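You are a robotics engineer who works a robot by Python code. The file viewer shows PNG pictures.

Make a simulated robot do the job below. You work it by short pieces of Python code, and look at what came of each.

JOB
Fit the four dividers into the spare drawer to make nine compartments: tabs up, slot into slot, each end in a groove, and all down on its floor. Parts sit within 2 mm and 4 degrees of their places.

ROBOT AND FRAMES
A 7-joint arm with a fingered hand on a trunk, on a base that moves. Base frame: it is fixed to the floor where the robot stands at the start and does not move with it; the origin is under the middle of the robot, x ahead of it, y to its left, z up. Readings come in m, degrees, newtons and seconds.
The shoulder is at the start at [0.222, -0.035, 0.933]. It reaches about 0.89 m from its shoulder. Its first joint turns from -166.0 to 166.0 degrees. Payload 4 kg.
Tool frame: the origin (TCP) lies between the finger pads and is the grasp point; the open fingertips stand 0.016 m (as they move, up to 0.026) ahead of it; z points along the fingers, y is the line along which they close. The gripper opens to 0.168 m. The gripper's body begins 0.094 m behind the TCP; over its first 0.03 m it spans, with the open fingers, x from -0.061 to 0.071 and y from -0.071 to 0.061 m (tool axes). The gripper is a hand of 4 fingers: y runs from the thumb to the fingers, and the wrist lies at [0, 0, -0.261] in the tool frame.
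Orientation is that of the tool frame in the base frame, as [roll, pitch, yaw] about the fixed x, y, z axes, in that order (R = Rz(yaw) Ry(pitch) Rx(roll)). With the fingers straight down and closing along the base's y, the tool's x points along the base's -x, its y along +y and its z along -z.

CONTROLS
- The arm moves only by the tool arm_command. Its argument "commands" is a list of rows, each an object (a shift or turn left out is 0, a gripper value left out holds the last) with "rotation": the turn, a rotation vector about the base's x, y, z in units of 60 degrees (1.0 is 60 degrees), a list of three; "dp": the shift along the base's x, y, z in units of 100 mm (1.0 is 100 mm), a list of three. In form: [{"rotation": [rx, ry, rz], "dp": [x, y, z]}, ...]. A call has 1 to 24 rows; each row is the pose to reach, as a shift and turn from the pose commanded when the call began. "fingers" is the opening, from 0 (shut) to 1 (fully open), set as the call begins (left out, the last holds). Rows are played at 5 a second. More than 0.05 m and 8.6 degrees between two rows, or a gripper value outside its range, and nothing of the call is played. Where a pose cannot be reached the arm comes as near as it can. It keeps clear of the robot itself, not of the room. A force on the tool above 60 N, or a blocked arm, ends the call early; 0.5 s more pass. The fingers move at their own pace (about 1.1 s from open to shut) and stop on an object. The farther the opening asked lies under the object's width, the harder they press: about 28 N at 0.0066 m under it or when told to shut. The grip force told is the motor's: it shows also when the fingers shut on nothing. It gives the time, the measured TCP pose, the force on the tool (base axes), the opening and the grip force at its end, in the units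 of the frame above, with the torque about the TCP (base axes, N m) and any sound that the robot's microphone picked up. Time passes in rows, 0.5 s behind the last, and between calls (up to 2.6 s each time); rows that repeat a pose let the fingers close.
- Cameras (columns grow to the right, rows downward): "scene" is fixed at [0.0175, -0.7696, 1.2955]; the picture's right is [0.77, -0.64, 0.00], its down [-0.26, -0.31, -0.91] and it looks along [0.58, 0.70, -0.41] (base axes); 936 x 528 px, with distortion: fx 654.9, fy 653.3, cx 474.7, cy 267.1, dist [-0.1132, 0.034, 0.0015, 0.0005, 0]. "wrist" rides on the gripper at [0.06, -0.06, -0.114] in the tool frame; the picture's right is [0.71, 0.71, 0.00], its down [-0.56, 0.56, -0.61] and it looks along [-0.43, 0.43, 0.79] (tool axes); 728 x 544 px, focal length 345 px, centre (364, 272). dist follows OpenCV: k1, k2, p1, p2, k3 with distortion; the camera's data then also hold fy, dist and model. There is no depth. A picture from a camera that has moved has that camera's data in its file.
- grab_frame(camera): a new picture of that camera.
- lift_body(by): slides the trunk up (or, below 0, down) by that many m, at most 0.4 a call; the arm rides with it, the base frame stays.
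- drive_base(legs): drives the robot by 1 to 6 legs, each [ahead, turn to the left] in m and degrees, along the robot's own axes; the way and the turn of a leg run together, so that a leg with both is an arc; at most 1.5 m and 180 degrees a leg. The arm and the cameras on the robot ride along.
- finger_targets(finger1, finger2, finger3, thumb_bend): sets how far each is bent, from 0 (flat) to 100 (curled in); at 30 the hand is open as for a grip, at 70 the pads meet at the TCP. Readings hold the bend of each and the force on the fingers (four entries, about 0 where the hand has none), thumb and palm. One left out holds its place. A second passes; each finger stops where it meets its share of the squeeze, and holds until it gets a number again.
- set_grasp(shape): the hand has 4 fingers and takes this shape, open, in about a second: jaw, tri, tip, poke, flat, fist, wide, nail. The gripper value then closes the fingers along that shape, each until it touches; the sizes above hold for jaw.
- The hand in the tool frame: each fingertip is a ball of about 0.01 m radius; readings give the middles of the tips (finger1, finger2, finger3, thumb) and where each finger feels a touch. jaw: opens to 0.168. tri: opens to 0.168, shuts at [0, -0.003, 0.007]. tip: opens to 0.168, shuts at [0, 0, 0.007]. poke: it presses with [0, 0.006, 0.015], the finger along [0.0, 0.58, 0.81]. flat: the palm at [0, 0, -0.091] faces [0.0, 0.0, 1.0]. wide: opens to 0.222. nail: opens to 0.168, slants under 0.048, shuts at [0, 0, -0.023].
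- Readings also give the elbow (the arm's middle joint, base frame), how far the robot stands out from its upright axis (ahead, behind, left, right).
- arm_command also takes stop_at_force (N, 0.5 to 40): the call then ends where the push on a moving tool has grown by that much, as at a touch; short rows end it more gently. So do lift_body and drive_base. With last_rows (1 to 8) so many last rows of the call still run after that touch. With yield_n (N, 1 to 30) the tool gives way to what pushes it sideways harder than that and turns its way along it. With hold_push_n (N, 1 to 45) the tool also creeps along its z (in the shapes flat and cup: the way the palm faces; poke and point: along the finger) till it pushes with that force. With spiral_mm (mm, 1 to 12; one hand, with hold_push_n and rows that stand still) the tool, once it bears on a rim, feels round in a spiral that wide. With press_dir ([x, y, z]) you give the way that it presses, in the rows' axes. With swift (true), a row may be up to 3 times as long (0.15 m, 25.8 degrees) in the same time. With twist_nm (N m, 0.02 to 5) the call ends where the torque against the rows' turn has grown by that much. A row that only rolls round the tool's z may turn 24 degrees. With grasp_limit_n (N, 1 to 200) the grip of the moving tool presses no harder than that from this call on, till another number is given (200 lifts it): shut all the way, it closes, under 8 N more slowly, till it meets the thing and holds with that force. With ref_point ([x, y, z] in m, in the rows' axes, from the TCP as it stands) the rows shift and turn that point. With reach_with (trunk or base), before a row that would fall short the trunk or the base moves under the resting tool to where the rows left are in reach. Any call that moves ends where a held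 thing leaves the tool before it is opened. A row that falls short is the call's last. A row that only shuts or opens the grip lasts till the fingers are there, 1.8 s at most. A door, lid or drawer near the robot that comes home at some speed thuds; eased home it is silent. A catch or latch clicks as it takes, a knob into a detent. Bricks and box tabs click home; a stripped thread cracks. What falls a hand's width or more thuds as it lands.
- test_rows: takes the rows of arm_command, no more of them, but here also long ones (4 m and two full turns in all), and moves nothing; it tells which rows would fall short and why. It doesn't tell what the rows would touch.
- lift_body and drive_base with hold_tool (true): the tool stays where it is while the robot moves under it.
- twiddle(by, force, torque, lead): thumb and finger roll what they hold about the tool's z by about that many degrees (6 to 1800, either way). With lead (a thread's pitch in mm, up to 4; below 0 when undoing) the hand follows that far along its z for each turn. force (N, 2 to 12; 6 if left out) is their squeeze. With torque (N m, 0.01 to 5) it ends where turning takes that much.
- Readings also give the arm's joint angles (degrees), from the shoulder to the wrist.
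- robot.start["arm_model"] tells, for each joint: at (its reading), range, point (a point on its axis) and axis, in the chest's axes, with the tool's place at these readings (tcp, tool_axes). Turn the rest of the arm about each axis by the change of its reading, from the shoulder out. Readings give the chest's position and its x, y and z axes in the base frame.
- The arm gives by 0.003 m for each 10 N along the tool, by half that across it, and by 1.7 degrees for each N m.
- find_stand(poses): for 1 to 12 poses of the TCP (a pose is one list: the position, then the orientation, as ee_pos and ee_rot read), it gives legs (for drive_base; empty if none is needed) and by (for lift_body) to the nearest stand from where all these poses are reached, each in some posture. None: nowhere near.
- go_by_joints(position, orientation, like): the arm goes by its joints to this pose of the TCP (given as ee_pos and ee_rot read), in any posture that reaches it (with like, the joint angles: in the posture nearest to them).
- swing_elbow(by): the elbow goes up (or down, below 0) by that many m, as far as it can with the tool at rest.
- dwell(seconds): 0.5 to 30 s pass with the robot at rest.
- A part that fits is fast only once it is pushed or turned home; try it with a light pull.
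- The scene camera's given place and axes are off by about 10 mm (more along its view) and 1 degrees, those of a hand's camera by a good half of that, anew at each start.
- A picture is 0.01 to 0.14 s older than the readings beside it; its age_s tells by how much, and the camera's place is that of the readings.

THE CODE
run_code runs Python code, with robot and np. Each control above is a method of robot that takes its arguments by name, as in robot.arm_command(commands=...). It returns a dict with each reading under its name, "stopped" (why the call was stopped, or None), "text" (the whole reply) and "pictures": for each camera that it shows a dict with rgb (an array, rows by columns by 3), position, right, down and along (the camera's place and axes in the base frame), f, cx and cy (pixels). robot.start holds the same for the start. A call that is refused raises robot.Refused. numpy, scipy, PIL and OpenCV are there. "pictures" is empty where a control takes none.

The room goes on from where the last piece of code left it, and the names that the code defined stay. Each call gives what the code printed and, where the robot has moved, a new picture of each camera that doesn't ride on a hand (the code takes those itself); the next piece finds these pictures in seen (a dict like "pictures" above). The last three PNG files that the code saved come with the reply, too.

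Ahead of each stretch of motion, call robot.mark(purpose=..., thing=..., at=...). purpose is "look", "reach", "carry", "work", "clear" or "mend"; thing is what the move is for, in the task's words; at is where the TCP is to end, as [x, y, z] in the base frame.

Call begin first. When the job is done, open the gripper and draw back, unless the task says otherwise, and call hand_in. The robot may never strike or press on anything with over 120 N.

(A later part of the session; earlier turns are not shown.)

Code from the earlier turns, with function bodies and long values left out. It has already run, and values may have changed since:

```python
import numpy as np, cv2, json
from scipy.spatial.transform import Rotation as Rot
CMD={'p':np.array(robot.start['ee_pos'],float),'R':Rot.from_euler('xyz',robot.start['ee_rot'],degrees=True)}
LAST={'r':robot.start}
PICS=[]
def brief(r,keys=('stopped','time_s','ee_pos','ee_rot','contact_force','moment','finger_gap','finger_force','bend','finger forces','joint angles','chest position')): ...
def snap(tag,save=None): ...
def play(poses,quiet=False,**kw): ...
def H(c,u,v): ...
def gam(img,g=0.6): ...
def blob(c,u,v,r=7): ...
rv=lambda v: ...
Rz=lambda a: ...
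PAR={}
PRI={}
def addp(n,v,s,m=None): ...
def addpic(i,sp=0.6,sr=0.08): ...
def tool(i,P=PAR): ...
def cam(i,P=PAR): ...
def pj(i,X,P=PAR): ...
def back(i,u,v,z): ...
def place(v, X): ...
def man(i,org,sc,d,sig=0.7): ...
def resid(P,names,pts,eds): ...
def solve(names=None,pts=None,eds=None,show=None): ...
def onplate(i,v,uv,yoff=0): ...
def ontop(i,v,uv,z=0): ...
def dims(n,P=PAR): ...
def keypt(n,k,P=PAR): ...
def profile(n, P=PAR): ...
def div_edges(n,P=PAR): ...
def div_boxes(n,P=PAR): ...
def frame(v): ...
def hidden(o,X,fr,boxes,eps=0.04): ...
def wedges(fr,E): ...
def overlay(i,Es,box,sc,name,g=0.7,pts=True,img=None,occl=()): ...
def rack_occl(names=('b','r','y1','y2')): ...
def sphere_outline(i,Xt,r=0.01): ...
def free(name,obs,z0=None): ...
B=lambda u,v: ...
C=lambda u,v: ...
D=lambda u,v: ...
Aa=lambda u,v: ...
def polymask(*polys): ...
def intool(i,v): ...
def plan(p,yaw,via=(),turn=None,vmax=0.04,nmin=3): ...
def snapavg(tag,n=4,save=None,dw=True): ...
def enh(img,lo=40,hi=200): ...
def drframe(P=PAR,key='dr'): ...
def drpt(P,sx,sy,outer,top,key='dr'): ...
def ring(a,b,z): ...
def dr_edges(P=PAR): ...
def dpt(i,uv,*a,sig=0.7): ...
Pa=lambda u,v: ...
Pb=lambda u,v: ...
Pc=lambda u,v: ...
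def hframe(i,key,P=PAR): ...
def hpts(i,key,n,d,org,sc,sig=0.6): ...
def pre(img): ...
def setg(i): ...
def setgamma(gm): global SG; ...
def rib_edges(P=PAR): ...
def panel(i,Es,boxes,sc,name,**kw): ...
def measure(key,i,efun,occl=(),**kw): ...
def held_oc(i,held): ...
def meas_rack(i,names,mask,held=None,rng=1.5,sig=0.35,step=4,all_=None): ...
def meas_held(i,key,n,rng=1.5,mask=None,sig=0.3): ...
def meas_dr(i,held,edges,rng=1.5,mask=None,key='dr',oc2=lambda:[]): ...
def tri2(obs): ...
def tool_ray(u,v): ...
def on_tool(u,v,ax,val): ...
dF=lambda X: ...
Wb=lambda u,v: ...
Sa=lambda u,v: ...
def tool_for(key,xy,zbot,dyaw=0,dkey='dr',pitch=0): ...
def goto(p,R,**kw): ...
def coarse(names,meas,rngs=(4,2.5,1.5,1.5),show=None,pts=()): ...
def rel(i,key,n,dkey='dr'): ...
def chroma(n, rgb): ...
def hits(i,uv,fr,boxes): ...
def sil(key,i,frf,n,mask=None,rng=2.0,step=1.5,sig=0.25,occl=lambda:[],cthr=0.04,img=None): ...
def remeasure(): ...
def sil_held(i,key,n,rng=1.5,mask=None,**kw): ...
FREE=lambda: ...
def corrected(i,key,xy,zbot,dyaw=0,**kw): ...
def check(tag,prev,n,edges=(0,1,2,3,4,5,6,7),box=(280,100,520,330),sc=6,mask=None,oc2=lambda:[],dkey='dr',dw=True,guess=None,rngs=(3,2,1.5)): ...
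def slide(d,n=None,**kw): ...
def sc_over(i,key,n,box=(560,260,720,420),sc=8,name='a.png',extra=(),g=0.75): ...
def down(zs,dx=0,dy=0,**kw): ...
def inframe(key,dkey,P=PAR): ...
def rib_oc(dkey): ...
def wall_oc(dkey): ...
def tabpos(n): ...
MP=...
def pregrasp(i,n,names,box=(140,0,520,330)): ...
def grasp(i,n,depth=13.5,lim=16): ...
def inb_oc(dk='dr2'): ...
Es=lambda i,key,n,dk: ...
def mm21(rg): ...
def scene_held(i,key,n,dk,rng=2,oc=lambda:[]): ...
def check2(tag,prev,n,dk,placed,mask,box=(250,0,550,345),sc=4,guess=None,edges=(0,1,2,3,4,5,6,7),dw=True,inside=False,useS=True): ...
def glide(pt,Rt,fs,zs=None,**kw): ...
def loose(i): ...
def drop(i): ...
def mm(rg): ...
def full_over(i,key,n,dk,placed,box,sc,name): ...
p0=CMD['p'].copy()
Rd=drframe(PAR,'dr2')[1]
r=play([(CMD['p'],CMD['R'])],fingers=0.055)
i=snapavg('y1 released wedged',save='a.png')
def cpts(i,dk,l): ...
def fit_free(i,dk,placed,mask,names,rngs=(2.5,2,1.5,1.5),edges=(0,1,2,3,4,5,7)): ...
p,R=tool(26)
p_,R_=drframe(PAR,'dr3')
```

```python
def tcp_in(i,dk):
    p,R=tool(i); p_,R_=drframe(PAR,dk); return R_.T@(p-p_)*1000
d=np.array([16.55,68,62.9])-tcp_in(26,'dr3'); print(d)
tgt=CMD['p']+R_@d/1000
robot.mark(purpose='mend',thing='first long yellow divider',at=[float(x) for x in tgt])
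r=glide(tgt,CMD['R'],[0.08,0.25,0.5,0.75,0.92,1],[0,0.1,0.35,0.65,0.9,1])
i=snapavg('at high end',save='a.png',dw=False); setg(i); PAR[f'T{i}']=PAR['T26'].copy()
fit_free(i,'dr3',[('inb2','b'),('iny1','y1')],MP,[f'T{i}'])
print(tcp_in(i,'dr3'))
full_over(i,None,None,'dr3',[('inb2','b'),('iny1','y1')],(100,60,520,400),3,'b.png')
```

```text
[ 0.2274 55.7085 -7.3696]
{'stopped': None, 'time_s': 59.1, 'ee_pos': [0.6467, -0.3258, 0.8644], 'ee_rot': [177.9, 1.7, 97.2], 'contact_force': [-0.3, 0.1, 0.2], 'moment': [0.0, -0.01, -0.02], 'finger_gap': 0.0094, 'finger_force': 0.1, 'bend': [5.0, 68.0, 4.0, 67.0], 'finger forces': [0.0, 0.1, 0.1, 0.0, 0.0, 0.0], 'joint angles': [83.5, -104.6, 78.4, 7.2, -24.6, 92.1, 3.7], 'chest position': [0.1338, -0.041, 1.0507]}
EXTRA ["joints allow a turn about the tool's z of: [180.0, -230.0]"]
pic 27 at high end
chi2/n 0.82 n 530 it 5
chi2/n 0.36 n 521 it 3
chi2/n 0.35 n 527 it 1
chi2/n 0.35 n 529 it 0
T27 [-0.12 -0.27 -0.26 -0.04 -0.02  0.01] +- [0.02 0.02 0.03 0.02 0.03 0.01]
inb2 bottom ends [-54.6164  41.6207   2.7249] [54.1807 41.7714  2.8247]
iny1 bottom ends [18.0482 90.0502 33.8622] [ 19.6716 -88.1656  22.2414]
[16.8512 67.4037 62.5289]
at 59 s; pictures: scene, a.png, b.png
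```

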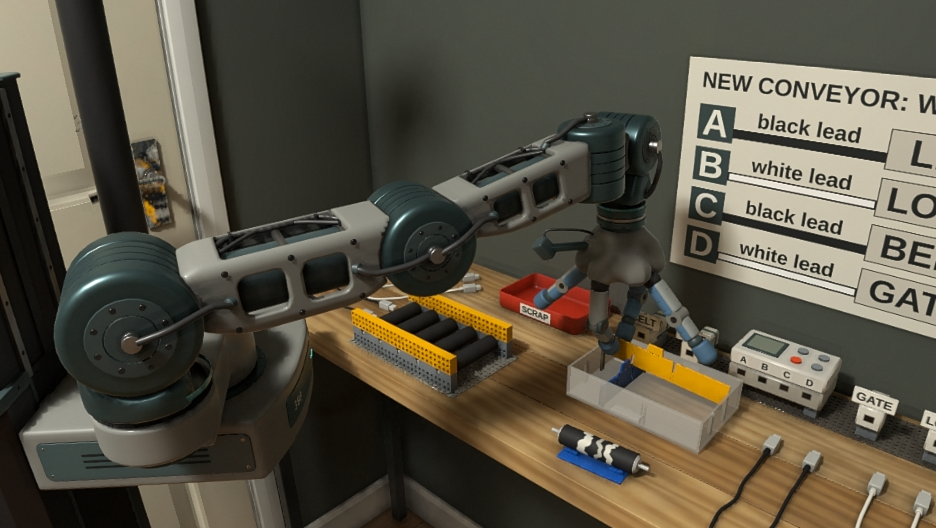

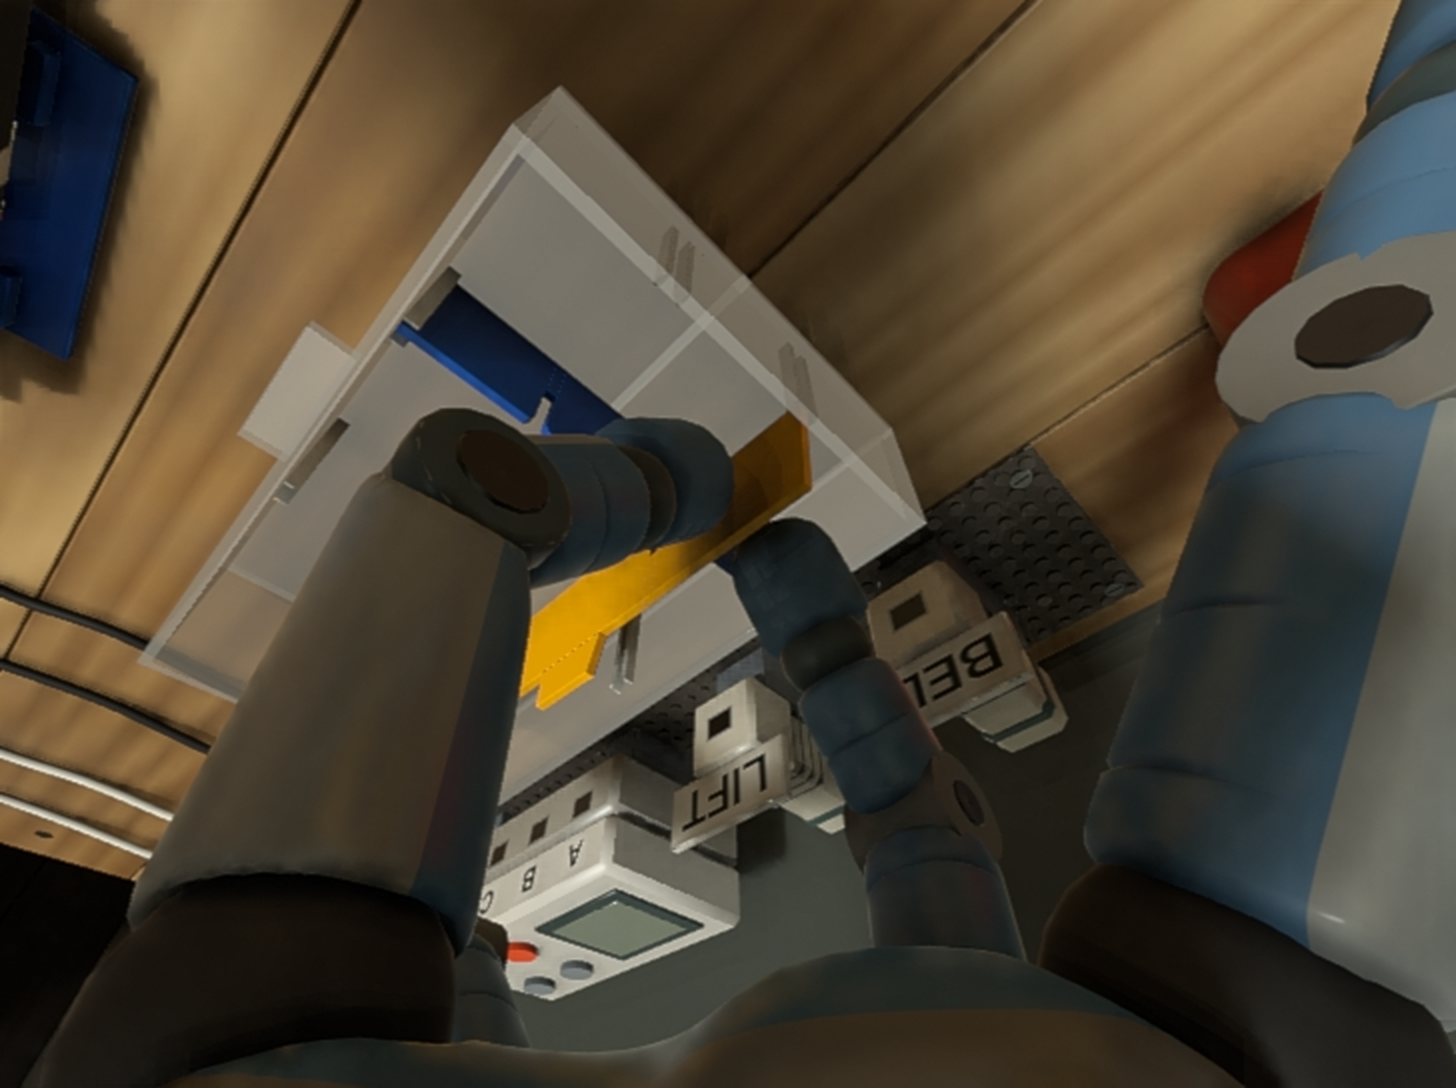

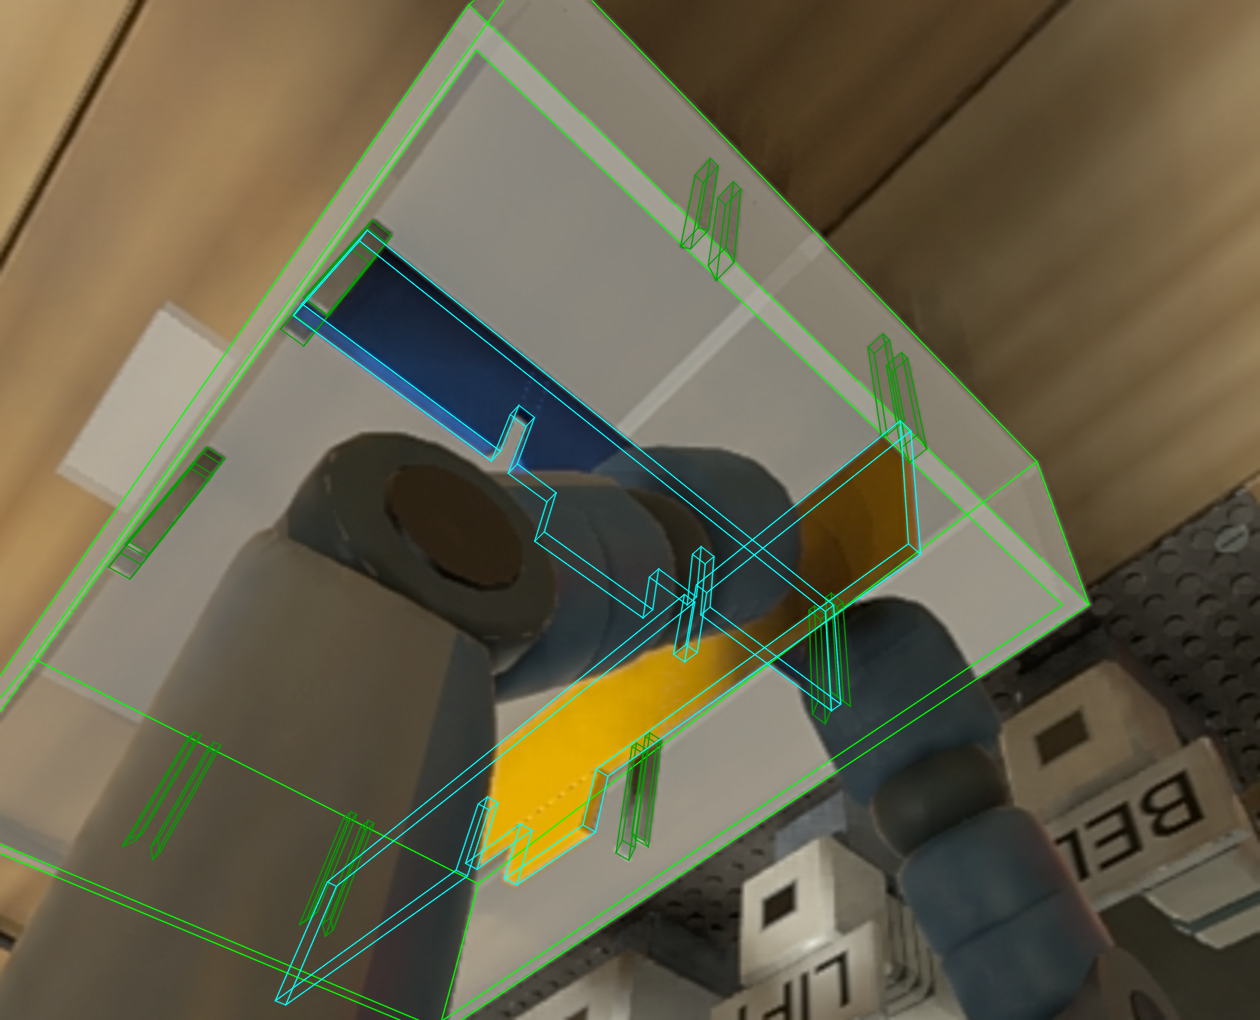

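```python
r=robot.finger_targets(finger2=72,thumb_bend=72); LAST['r']=r; brief(r); print(r['fingertips'],r.get('touch'),r.get('mean force'))
c=snap('high end pinched')
if min(r['finger forces'][1],r['finger forces'][4])>3:
    p0=CMD['p'].copy()
    r=play([(p0+R_@np.array(d)/1000,CMD['R']) for d in [(0.6,0,-0.7),(1.2,0,-1.5),(1.6,0,-2.3)]])
    i=snapavg('eased',save='a.png'); setg(i); print(LAST['r']['fingertips'],LAST['r'].get('touch'))
```

```text
{'stopped': None, 'time_s': 60.2, 'ee_pos': [0.6466, -0.326, 0.8643], 'ee_rot': [177.9, 1.6, 97.2], 'contact_force': [0.4, 0.1, 1.1], 'moment': [0.01, 0.02, 0.03], 'finger_gap': 0.1105, 'finger_force': 7.2, 'bend': [5.0, 70.0, 4.0, 72.0], 'finger forces': [0.1, 7.4, 0.0, 0.0, 7.7, 0.0], 'joint angles': [83.5, -104.6, 78.3, 7.4, -24.6, 92.0, 3.6], 'chest position': [0.1338, -0.041, 1.0507]}
[[0.1241, 0.0, -0.0124], [-0.0006, 0.0107, 0.0061], [-0.1249, -0.0002, -0.0134], [0.0003, -0.0072, 0.005]] [None, [0.0003, 0.0035, 0.0067], None, [0.0002, 0.0001, 0.0048]] [-0.25, 0.13, 0.47]
pic 28 high end pinched
{'stopped': None, 'time_s': 61.3, 'ee_pos': [0.6477, -0.3261, 0.8641], 'ee_rot': [177.9, 1.7, 97.2], 'contact_force': [0.0, -0.4, 2.3], 'moment': [0.02, -0.01, -0.01], 'finger_gap': 0.1105, 'finger_force': 8.3, 'bend': [5.0, 70.0, 4.0, 72.0], 'finger forces': [0.1, 8.2, 0.1, 0.0, 8.5, 0.0], 'joint angles': [83.1, -104.2, 78.6, 7.1, -24.5, 92.0, 3.7], 'chest position': [0.1336, -0.041, 1.0507]}
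EXTRA ['touch: [-, [-0.0003, 0.0027, 0.0059], -, [0.0, 0.0014, 0.005]]', "joints allow a turn about the tool's z of: [180.0, -230.0]"]
{'ee_pos': [0.6477, -0.3262, 0.8639], 'ee_rot': [177.9, 1.7, 97.2], 'mean force': [-0.55, -0.31, 2.43], 'bend': [5.0, 70.0, 4.0, 72.0], 'finger forces': [0.0, 8.0, 0.1, 0.1, 8.6, 0.0]}
pic 29 eased
[[0.1241, 0.0, -0.0124], [-0.0006, 0.0107, 0.0061], [-0.1249, -0.0002, -0.0134], [0.0002, -0.0064, 0.0056]] [None, [-0.0004, 0.0026, 0.0058], None, [0.0002, 0.001, 0.0049]]
at 62 s; pictures: scene, a.png
```

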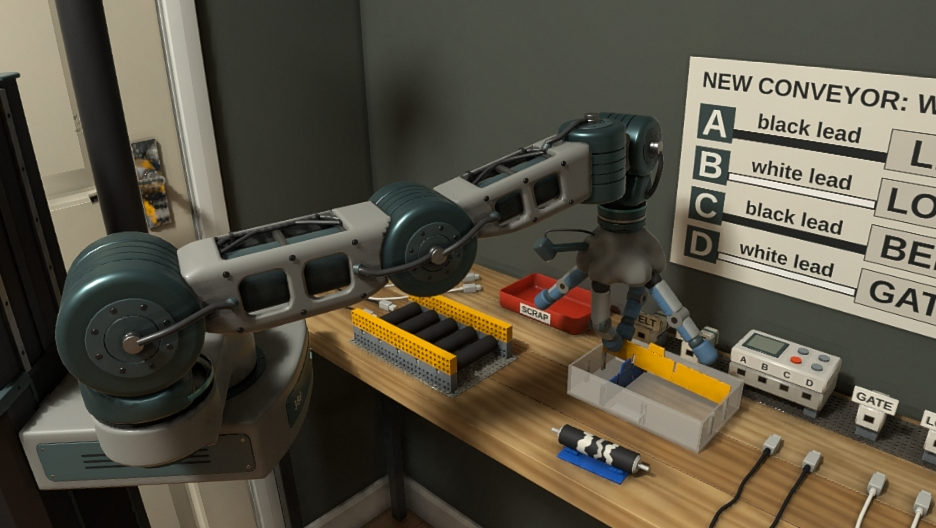

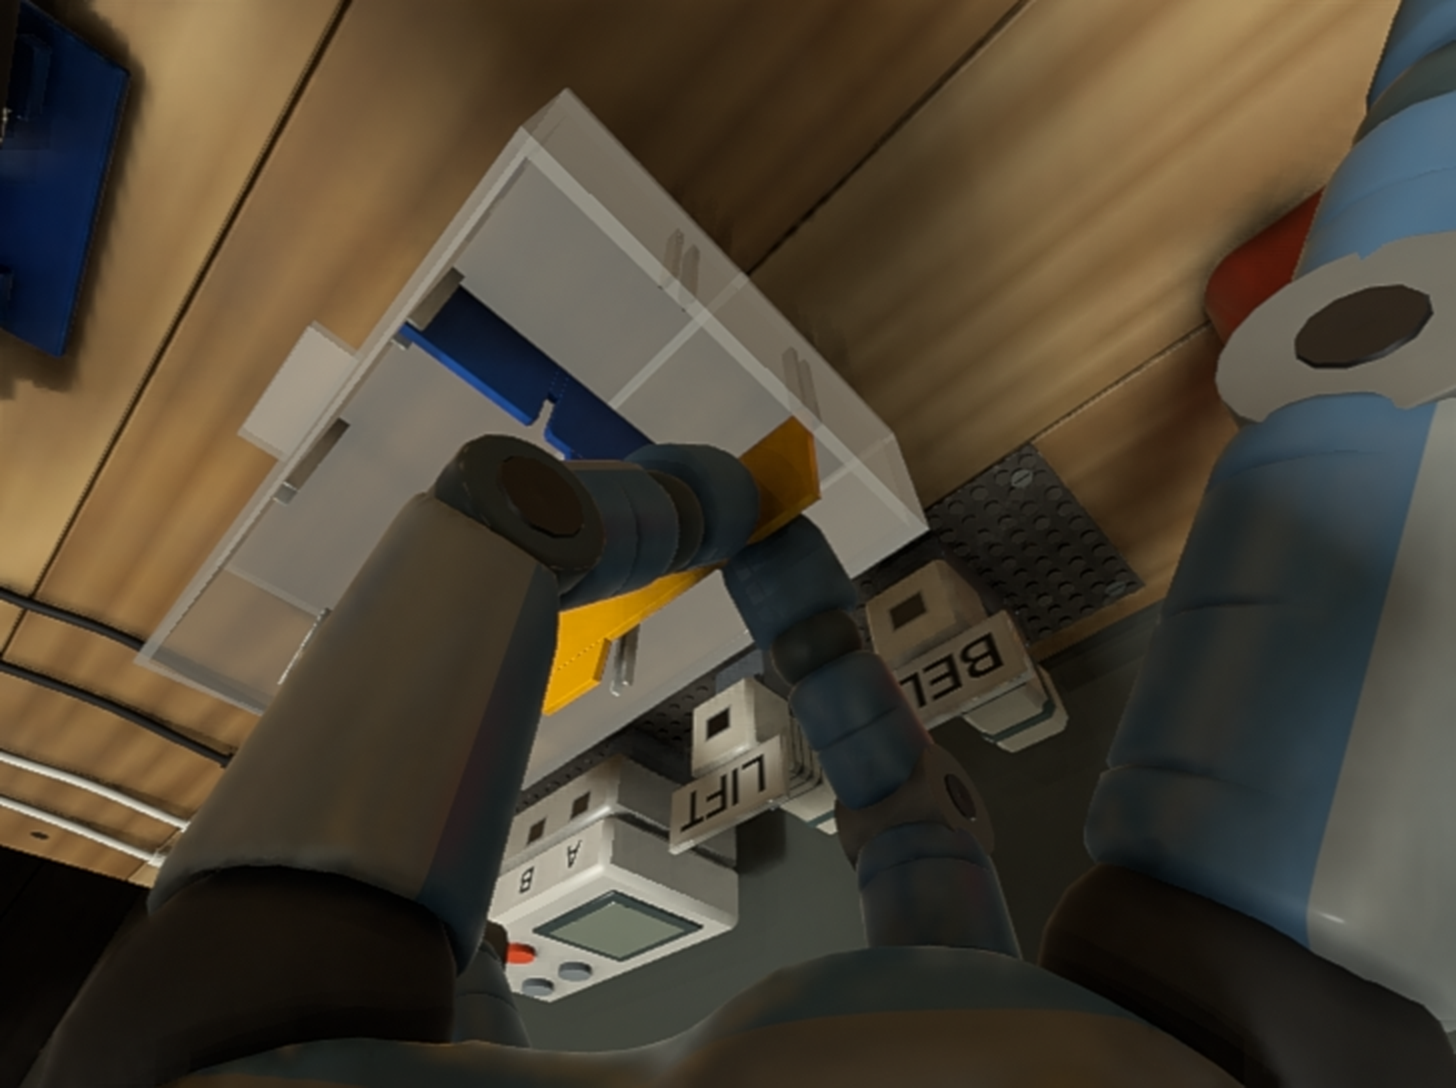

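```python
def refit(i,dk_prev,placed_prev,mask,Tguess,rngs=(3,2.5,2,1.5),edges=(0,1,2,3,4,5,7),init=None,cp=None):
    dk=f'd{i}'; addp(dk,PAR[dk_prev] if init is None else init,[5,5,3]); PAR[f'T{i}']=Tguess.copy(); PRI[f'T{i}']=(Tguess.copy(),np.array([.3,.3,.5,.06,.06,.06]))
    placed=[]
    for k,m in placed_prev:
        kk=f'{m}_{i}'; addp(kk,PAR[k],[1,1,0.3,1,0.3,0.5] if m=='b' else [2,1,5,2,3,1]); placed.append((kk,m))
    if cp: solve(names=[dk],pts=cpts(i,dk,cp),eds=[],show=[])
    fit_free(i,dk,placed,mask,[dk,f'T{i}']+[k for k,m in placed],rngs,edges)
    print('TCP',tcp_in(i,dk)); return dk,placed
MG=polymask([(0,544),(205,240),(235,212),(300,224),(355,217),(384,240),(380,266),(412,252),(500,400),(520,544),(410,544),(385,350),(356,287),(330,287),(283,303),(282,335),(240,544)],[(728,0),(685,0),(600,180),(545,410),(530,420),(728,544)])
dk,pl=refit(29,'dr3',[('inb2','b'),('iny1','y1')],MG,PAR['T27'],cp=[((524,126),(-1,1,1,1)),((567,88),(-1,1,1,0)),((928,531),(1,1,1,1)),((134,660),(-1,-1,1,1))])
full_over(29,None,None,dk,pl,(250,140,480,370),6,'a.png')
sc_over(29,None,'y1',box=(560,300,780,460),sc=6,name='b.png',extra=[(wedges(inframe(pl[1][0],dk),div_edges('y1')),(0,255,255))])
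```

```text
chi2/n 0.87 n 11 it 4
chi2/n 0.26 n 515 it 9
chi2/n 0.30 n 516 it 1
chi2/n 0.30 n 519 it 2
chi2/n 0.23 n 514 it 2
d29 [ 638.96 -394.88    6.2 ] +- [0.31 0.3  0.06]
T29 [-0.07 -0.21 -0.24 -0.06  0.01  0.01] +- [0.3  0.3  0.06 0.03 0.04 0.06]
b_29 [-0.31 42.01 32.69 -0.22 -0.05  0.32] +- [0.08 0.21 0.29 0.38 0.25 0.21]
y1_29 [ 19.93  -1.    57.62  -1.52   4.3  -89.04] +- [0.11 0.17 0.21 0.2  0.31 0.21]
b_29 bottom ends [-54.6861  41.5884   2.7423] [54.1094 42.2     2.8295]
y1_29 bottom ends [17.7014 90.2688 34.5034] [ 20.5044 -87.8077  21.107 ]
TCP [15.881  67.2522 61.6614]
at 62 s; pictures: a.png, b.png
```

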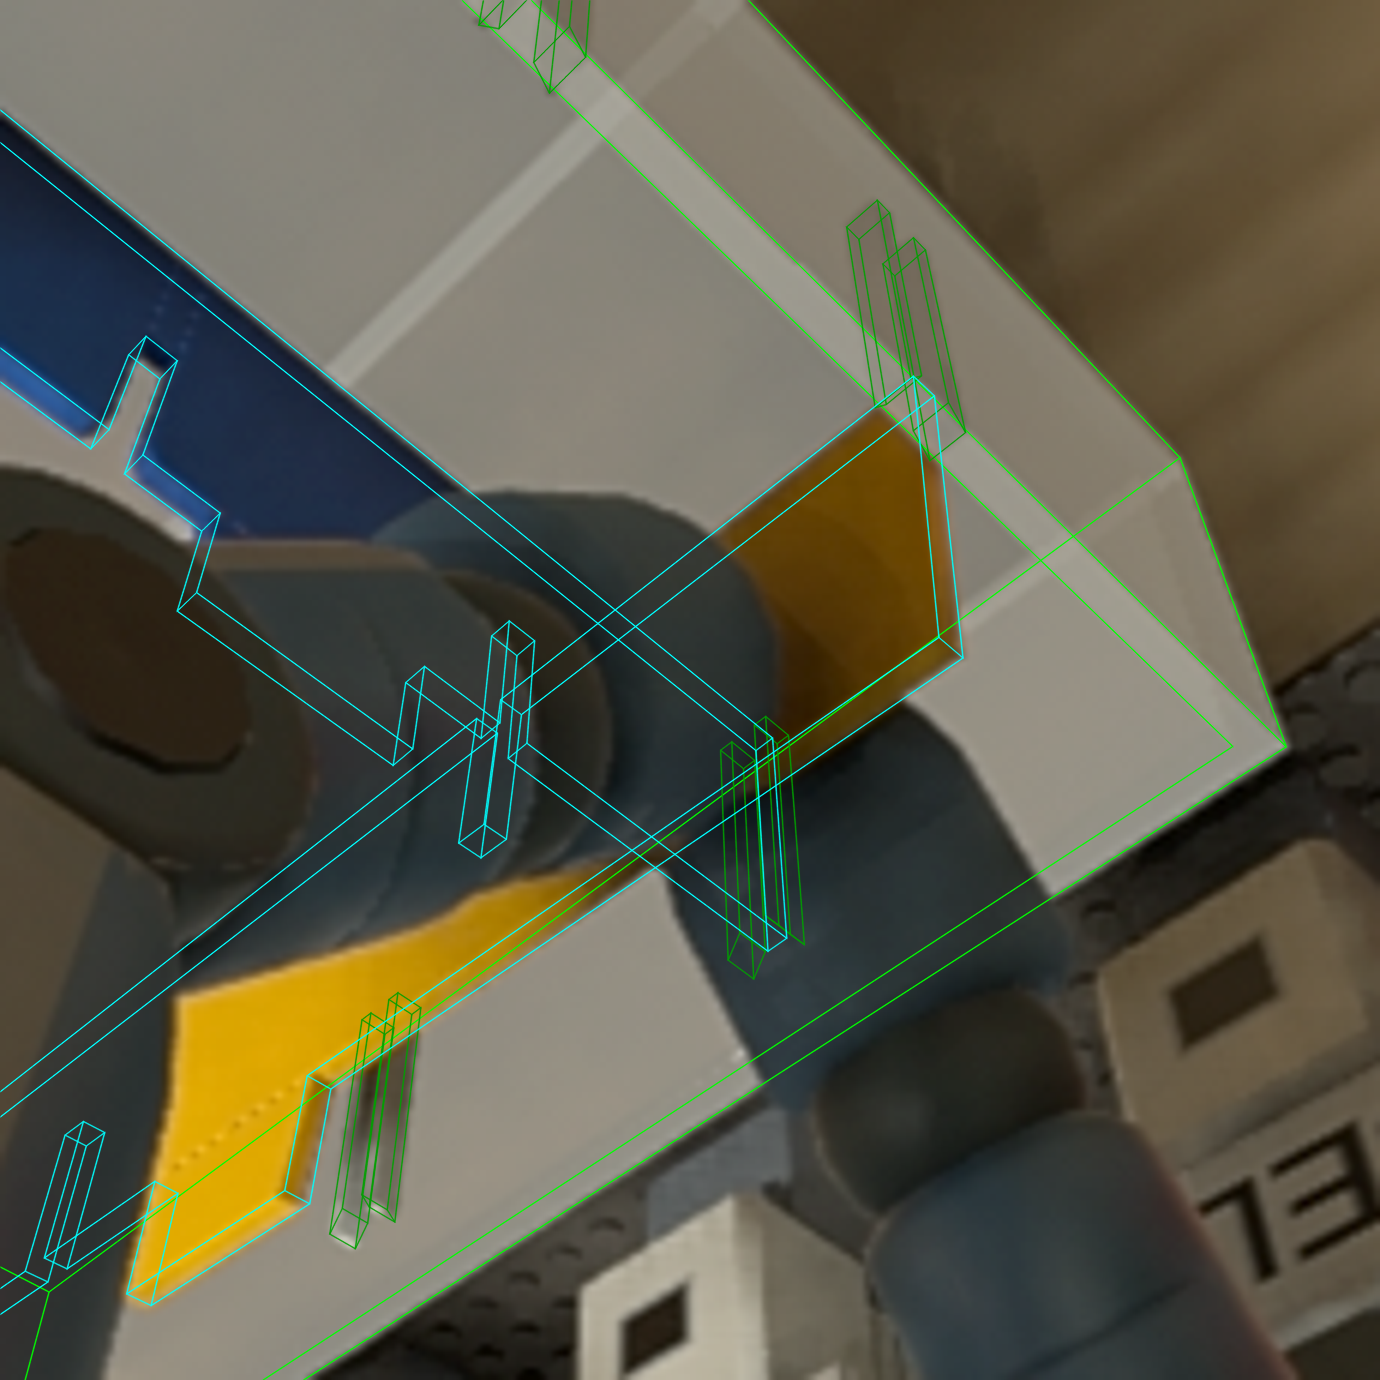

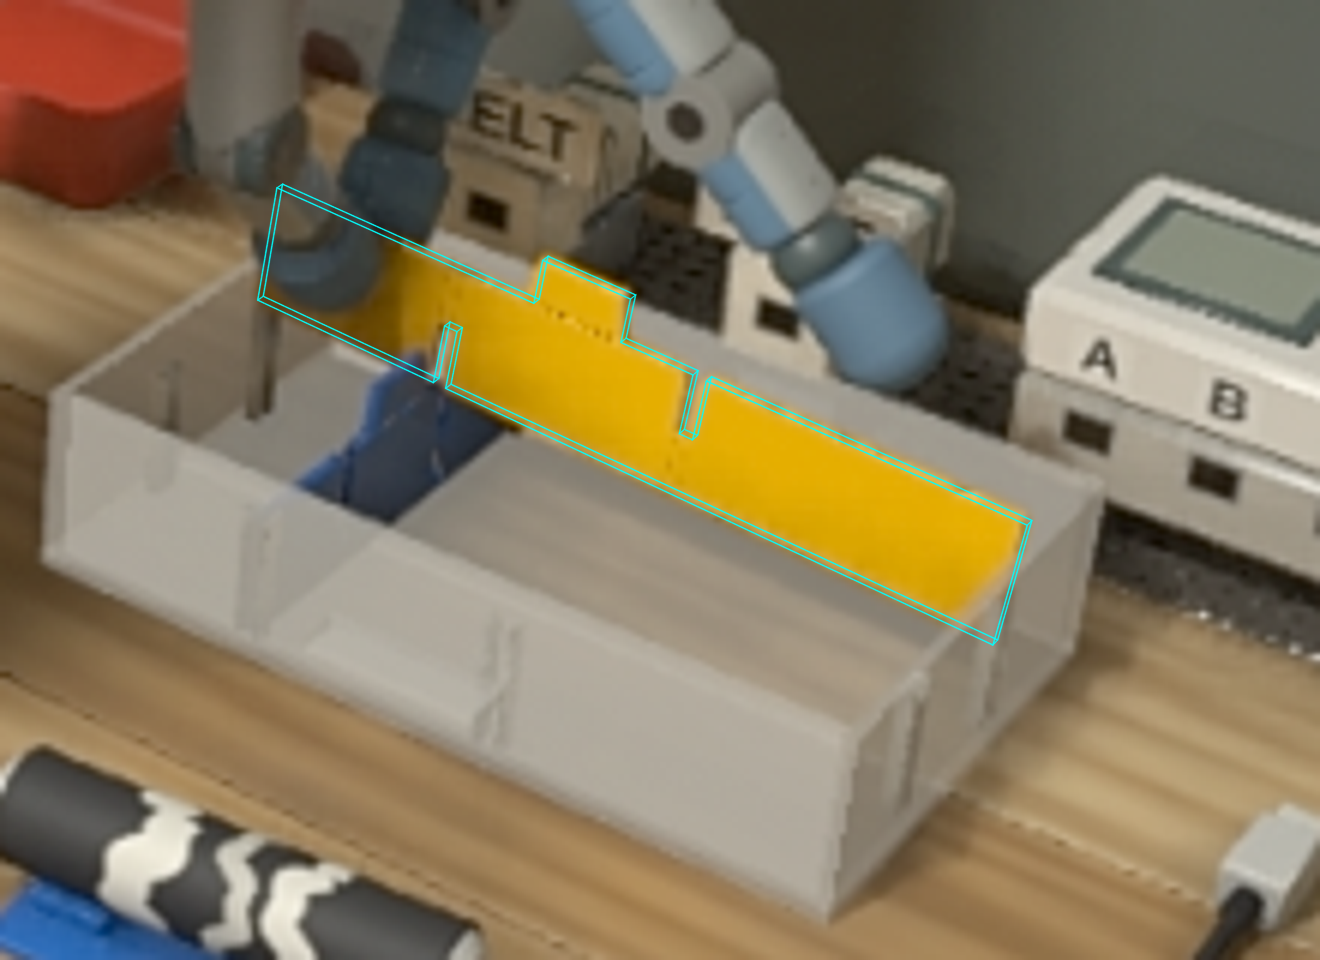

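```python
p0=CMD['p'].copy(); R_=drframe(PAR,dk)[1]
r=play([(p0+R_@np.array(d)/1000,CMD['R']) for d in [(0,0,-1),(0.1,0,-2),(0.3,0,-3)]])
i=snapavg('pressed'); setg(i); print(LAST['r']['fingertips'],LAST['r'].get('touch'))
dk,pl=refit(i,dk,pl,MG,PAR['T27'])
full_over(i,None,None,dk,pl,(250,140,480,370),6,'a.png')
```

```text
{'stopped': None, 'time_s': 62.4, 'ee_pos': [0.649, -0.326, 0.863], 'ee_rot': [178.0, 1.8, 97.2], 'contact_force': [-0.7, -0.3, 4.8], 'moment': [0.04, -0.04, -0.01], 'finger_gap': 0.1101, 'finger_force': 8.9, 'bend': [5.0, 70.0, 4.0, 73.0], 'finger forces': [0.1, 8.3, 0.0, 0.1, 9.1, 0.1], 'joint angles': [83.2, -104.2, 79.0, 6.7, -24.6, 92.0, 3.7], 'chest position': [0.1335, -0.0409, 1.0507]}
EXTRA ['touch: [-, [-0.0006, 0.0035, 0.0066], -, [0.0002, 0.0, 0.0043]]', "joints allow a turn about the tool's z of: [180.0, -230.0]"]
{'ee_pos': [0.649, -0.3261, 0.863], 'ee_rot': [178.0, 1.8, 97.2], 'mean force': [-0.58, -0.15, 5.54], 'bend': [5.0, 70.0, 4.0, 73.0], 'finger forces': [0.0, 8.4, 0.0, 0.1, 9.2, 0.1]}
pic 30 pressed
[[0.1241, 0.0, -0.0124], [0.0003, 0.0115, 0.0066], [-0.1249, -0.0002, -0.0134], [-0.0004, -0.0058, 0.004]] [None, [0.0001, 0.0043, 0.0063], None, [-0.0002, 0.0012, 0.0057]]
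chi2/n 0.83 n 525 it 14
chi2/n 0.19 n 501 it 3
chi2/n 0.24 n 502 it 2
chi2/n 0.21 n 500 it 1
d30 [ 639.54 -395.01    6.17] +- [0.31 0.3  0.06]
T30 [-0.06 -0.22 -0.8  -0.01 -0.04  0.01] +- [0.3  0.3  0.06 0.03 0.04 0.06]
b_30 [-0.32 41.96 32.7  -0.14 -0.08  0.31] +- [0.08 0.22 0.29 0.37 0.26 0.22]
y1_30 [ 20.53  -0.94  57.49  -2.81   4.51 -88.99] +- [0.1  0.19 0.22 0.28 0.34 0.24]
b_30 bottom ends [-54.6721  41.5864   2.72  ] [54.1234 42.1812  2.8678]
y1_30 bottom ends [17.6266 90.3987 34.7298] [ 20.4207 -87.6281  20.6864]
TCP [15.7876 67.2464 60.4428]
at 63 s; pictures: scene, a.png
```

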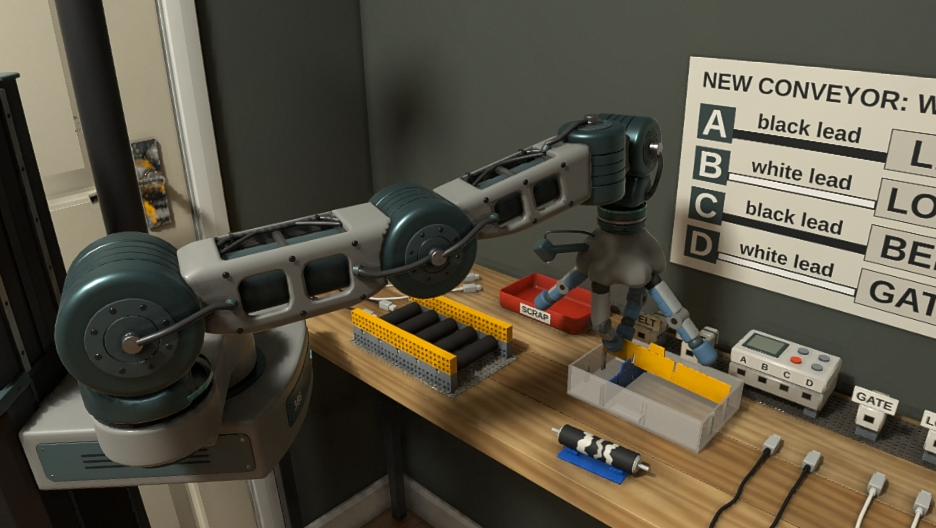

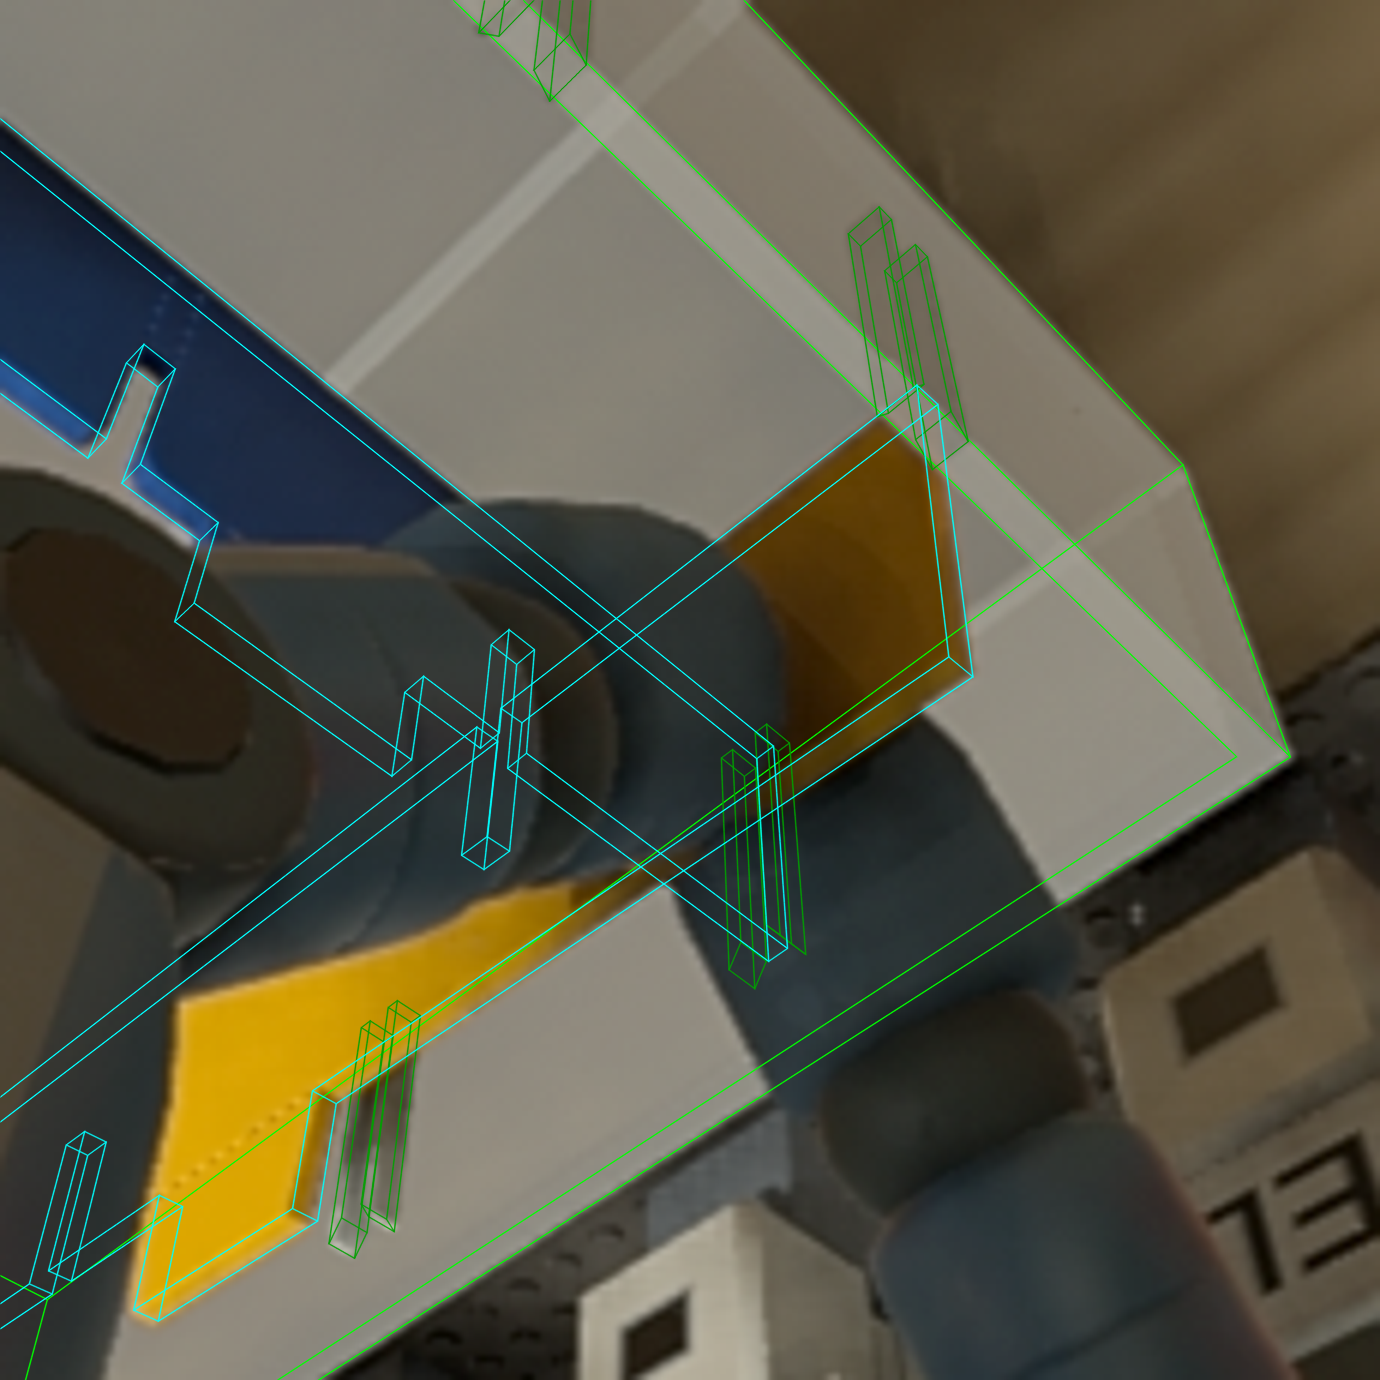

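```python
def tableshift(i,j,box=(430,190,560,330)):
    a=cv2.cvtColor(PICS[i]['rgb'],cv2.COLOR_RGB2GRAY).astype(np.float32); b=cv2.cvtColor(PICS[j]['rgb'],cv2.COLOR_RGB2GRAY).astype(np.float32)
    out=[]
    for x0,y0,x1,y1 in [(470,225,570,310),(380,190,465,275),(240,35,310,100)]:
        w=cv2.createHanningWindow((x1-x0,y1-y0),cv2.CV_32F); out.append(np.round(cv2.phaseCorrelate(a[y0:y1,x0:x1].copy(),b[y0:y1,x0:x1].copy(),w)[0],2))
    return out
print('27-29',tableshift(27,29),'29-30',tableshift(29,30))
p0=CMD['p'].copy(); R_=drframe(PAR,dk)[1]
r=play([(p0+R_@np.array(d)/1000,CMD['R']) for d in [(0.8,0,0),(1.7,0,0),(2.5,0,0)]])
i=snapavg('pushed'); setg(i); print(LAST['r']['fingertips'],LAST['r'].get('touch')); print(tableshift(30,i))
dk,pl=refit(i,dk,pl,MG,PAR['T30'])
full_over(i,None,None,dk,pl,(250,140,480,370),6,'a.png')
```

```text
27-29 [array([-0.05, -0.66]), array([-4.21, -3.57]), array([3.6 , 0.92])] 29-30 [array([0.59, 0.86]), array([1.27, 1.58]), array([-0.47,  0.62])]
{'stopped': None, 'time_s': 63.7, 'ee_pos': [0.6496, -0.3247, 0.862], 'ee_rot': [178.0, 1.7, 97.2], 'contact_force': [-2.0, -1.4, 6.0], 'moment': [0.02, -0.01, -0.02], 'finger_gap': 0.1101, 'finger_force': 8.8, 'bend': [5.0, 70.0, 4.0, 73.0], 'finger forces': [0.0, 7.4, 0.1, 0.0, 10.0, 0.0], 'joint angles': [82.4, -103.7, 79.0, 6.7, -24.5, 92.1, 3.7], 'chest position': [0.1334, -0.0415, 1.0506]}
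EXTRA ['touch: [-, [0.0004, 0.0034, 0.0045], -, [0.0008, 0.0008, 0.0054]]', "joints allow a turn about the tool's z of: [180.0, -230.0]"]
{'ee_pos': [0.6498, -0.3247, 0.8619], 'ee_rot': [178.0, 1.7, 97.2], 'mean force': [-2.45, -1.13, 5.25], 'bend': [5.0, 70.0, 4.0, 73.0], 'finger forces': [0.0, 7.4, 0.0, 0.1, 10.3, 0.0]}
pic 31 pushed
[[0.1241, 0.0, -0.0124], [0.0003, 0.0115, 0.0066], [-0.1249, -0.0002, -0.0134], [-0.0004, -0.0058, 0.004]] [None, [-0.0001, 0.0042, 0.0043], None, [-0.0006, 0.0006, 0.0056]]
[array([-1.14, -1.12]), array([-0.43, -0.15]), array([-2.34, -2.55])]
chi2/n 1.31 n 429 it 14
chi2/n 0.99 n 464 it 14
chi2/n 0.33 n 477 it 2
chi2/n 0.22 n 467 it 1
d31 [ 639.87 -396.45    6.08] +- [0.31 0.3  0.06]
T31 [-0.02 -0.19  0.18 -0.04 -0.04  0.01] +- [0.3  0.3  0.07 0.03 0.04 0.06]
b_31 [-0.33 44.84 32.55  0.24 -0.19  0.31] +- [0.09 0.22 0.29 0.94 0.27 0.23]
y1_31 [ 21.2    1.85  57.81  -5.14   3.88 -89.57] +- [0.11 0.17 0.21 0.28 0.32 0.25]
b_31 bottom ends [-54.6254  44.6799   2.4589] [54.1697 45.2583  2.8285]
y1_31 bottom ends [18.11   92.9509 34.1337] [ 18.9164 -85.24    22.0546]
TCP [16.954  70.2567 60.267 ]
at 64 s; pictures: scene, a.png
```

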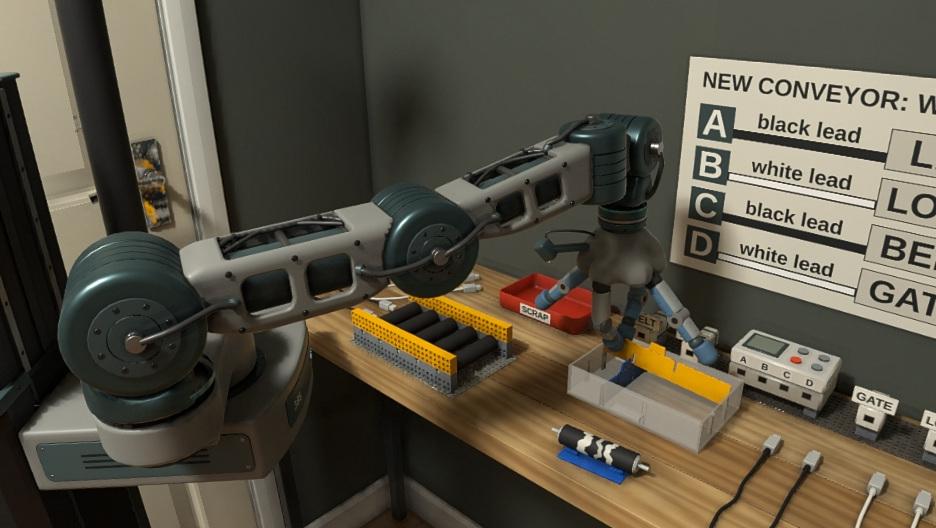

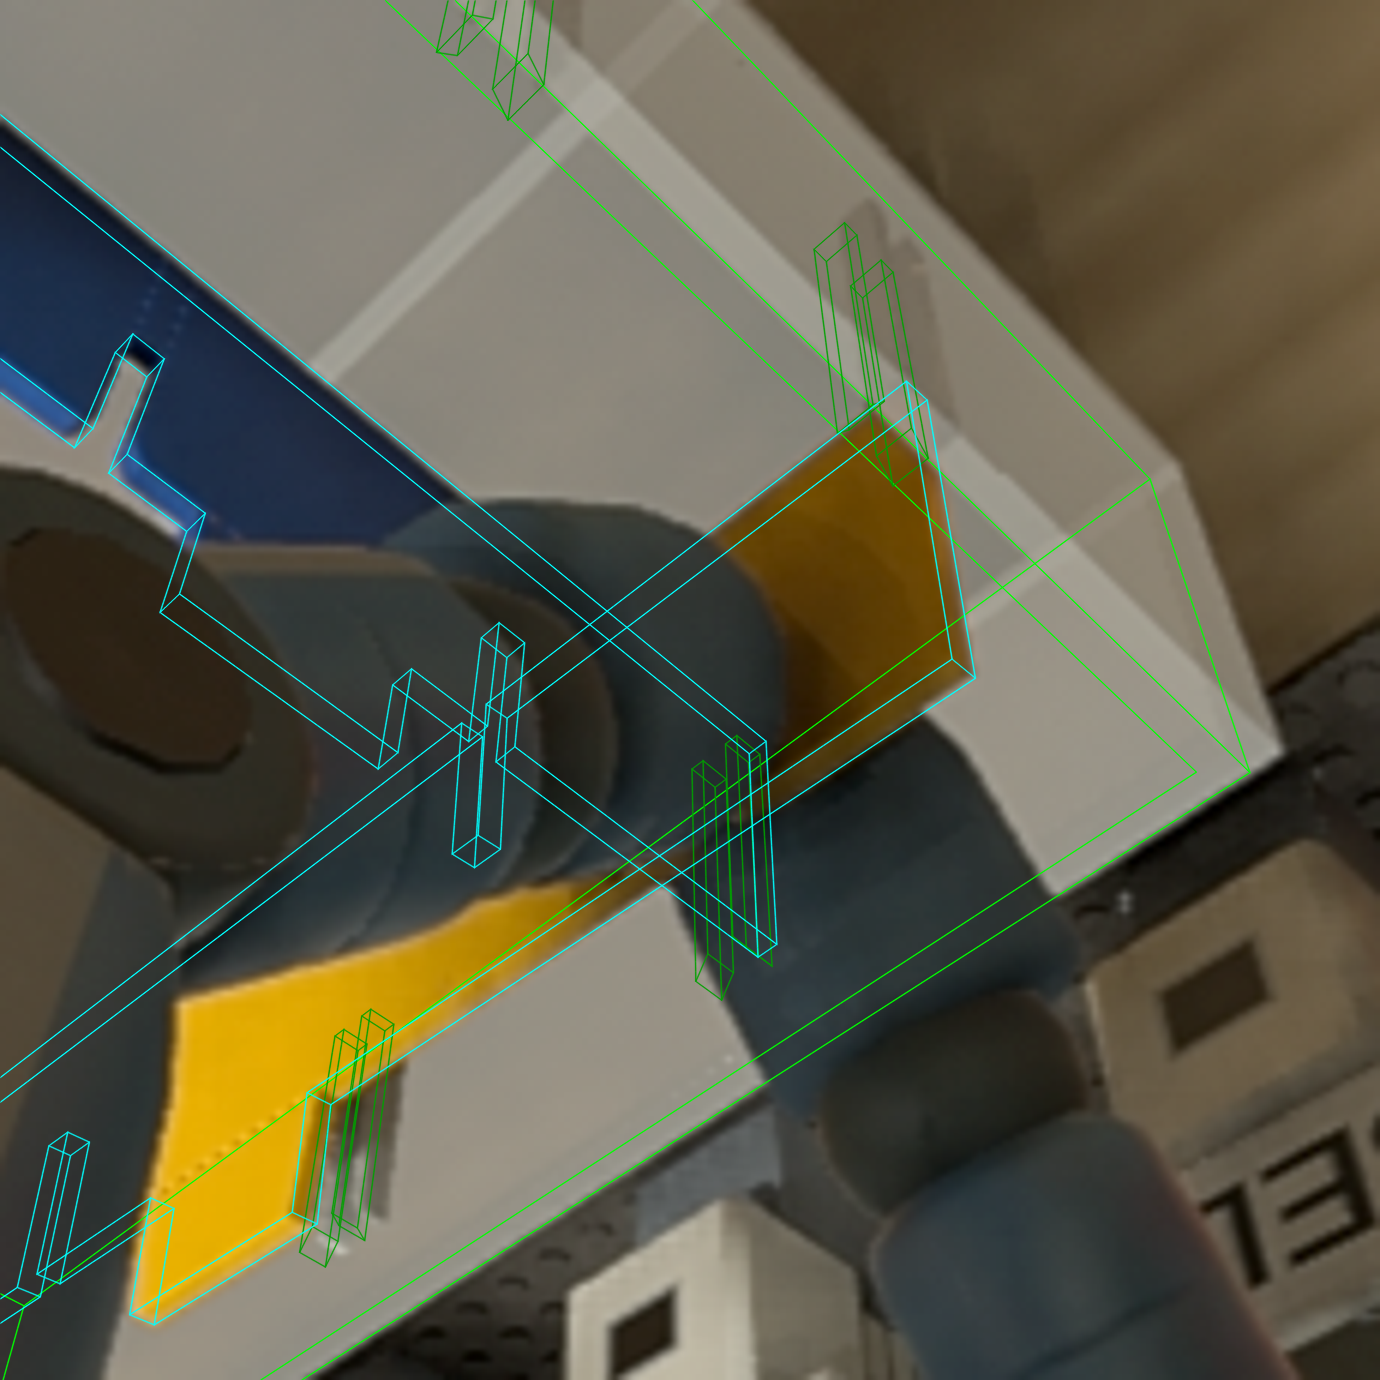

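```python
drop(31); dk='d30'; pl=[('b_30','b'),('y1_30','y1')]
p0=CMD['p'].copy(); R_=drframe(PAR,dk)[1]
r=play([(p0+R_@np.array(d)/1000,CMD['R']) for d in [(0.7,-0.2,0),(1.4,-0.4,0),(2.0,-0.6,0)]])
i=snapavg('pushed2',save='a.png'); setg(i); print(LAST['r']['fingertips'],LAST['r'].get('touch')); print(tableshift(31,i))
```

```text
{'stopped': None, 'time_s': 65.1, 'ee_pos': [0.6537, -0.3257, 0.8594], 'ee_rot': [178.0, 1.7, 97.2], 'contact_force': [-0.1, 0.7, 0.8], 'moment': [-0.03, 0.01, -0.04], 'finger_gap': 0.1101, 'finger_force': 7.0, 'bend': [5.0, 69.0, 4.0, 73.0], 'finger forces': [0.0, 7.4, 0.0, 0.0, 7.4, 0.0], 'joint angles': [81.4, -102.8, 79.4, 6.3, -24.3, 92.1, 3.7], 'chest position': [0.1339, -0.0416, 1.0505]}
EXTRA ['touch: [-, [-0.0003, 0.0035, 0.0068], -, [-0.0001, 0.0014, 0.0052]]', "joints allow a turn about the tool's z of: [180.0, -230.0]"]
{'ee_pos': [0.6536, -0.3256, 0.8593], 'ee_rot': [178.0, 1.7, 97.2], 'mean force': [0.12, 0.05, -0.04], 'bend': [5.0, 69.0, 4.0, 73.0], 'finger forces': [0.0, 7.2, 0.0, 0.1, 7.3, 0.0]}
pic 32 pushed2
[[0.1241, 0.0, -0.0124], [0.0003, 0.0115, 0.0066], [-0.1249, -0.0002, -0.0134], [-0.0004, -0.0058, 0.004]] [None, [-0.0001, 0.0033, 0.0053], None, [-0.0006, 0.0006, 0.0045]]
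[array([-0.86, -0.63]), array([0.55, 0.03]), array([-3.39, -1.65])]
at 66 s; pictures: scene, a.png
```

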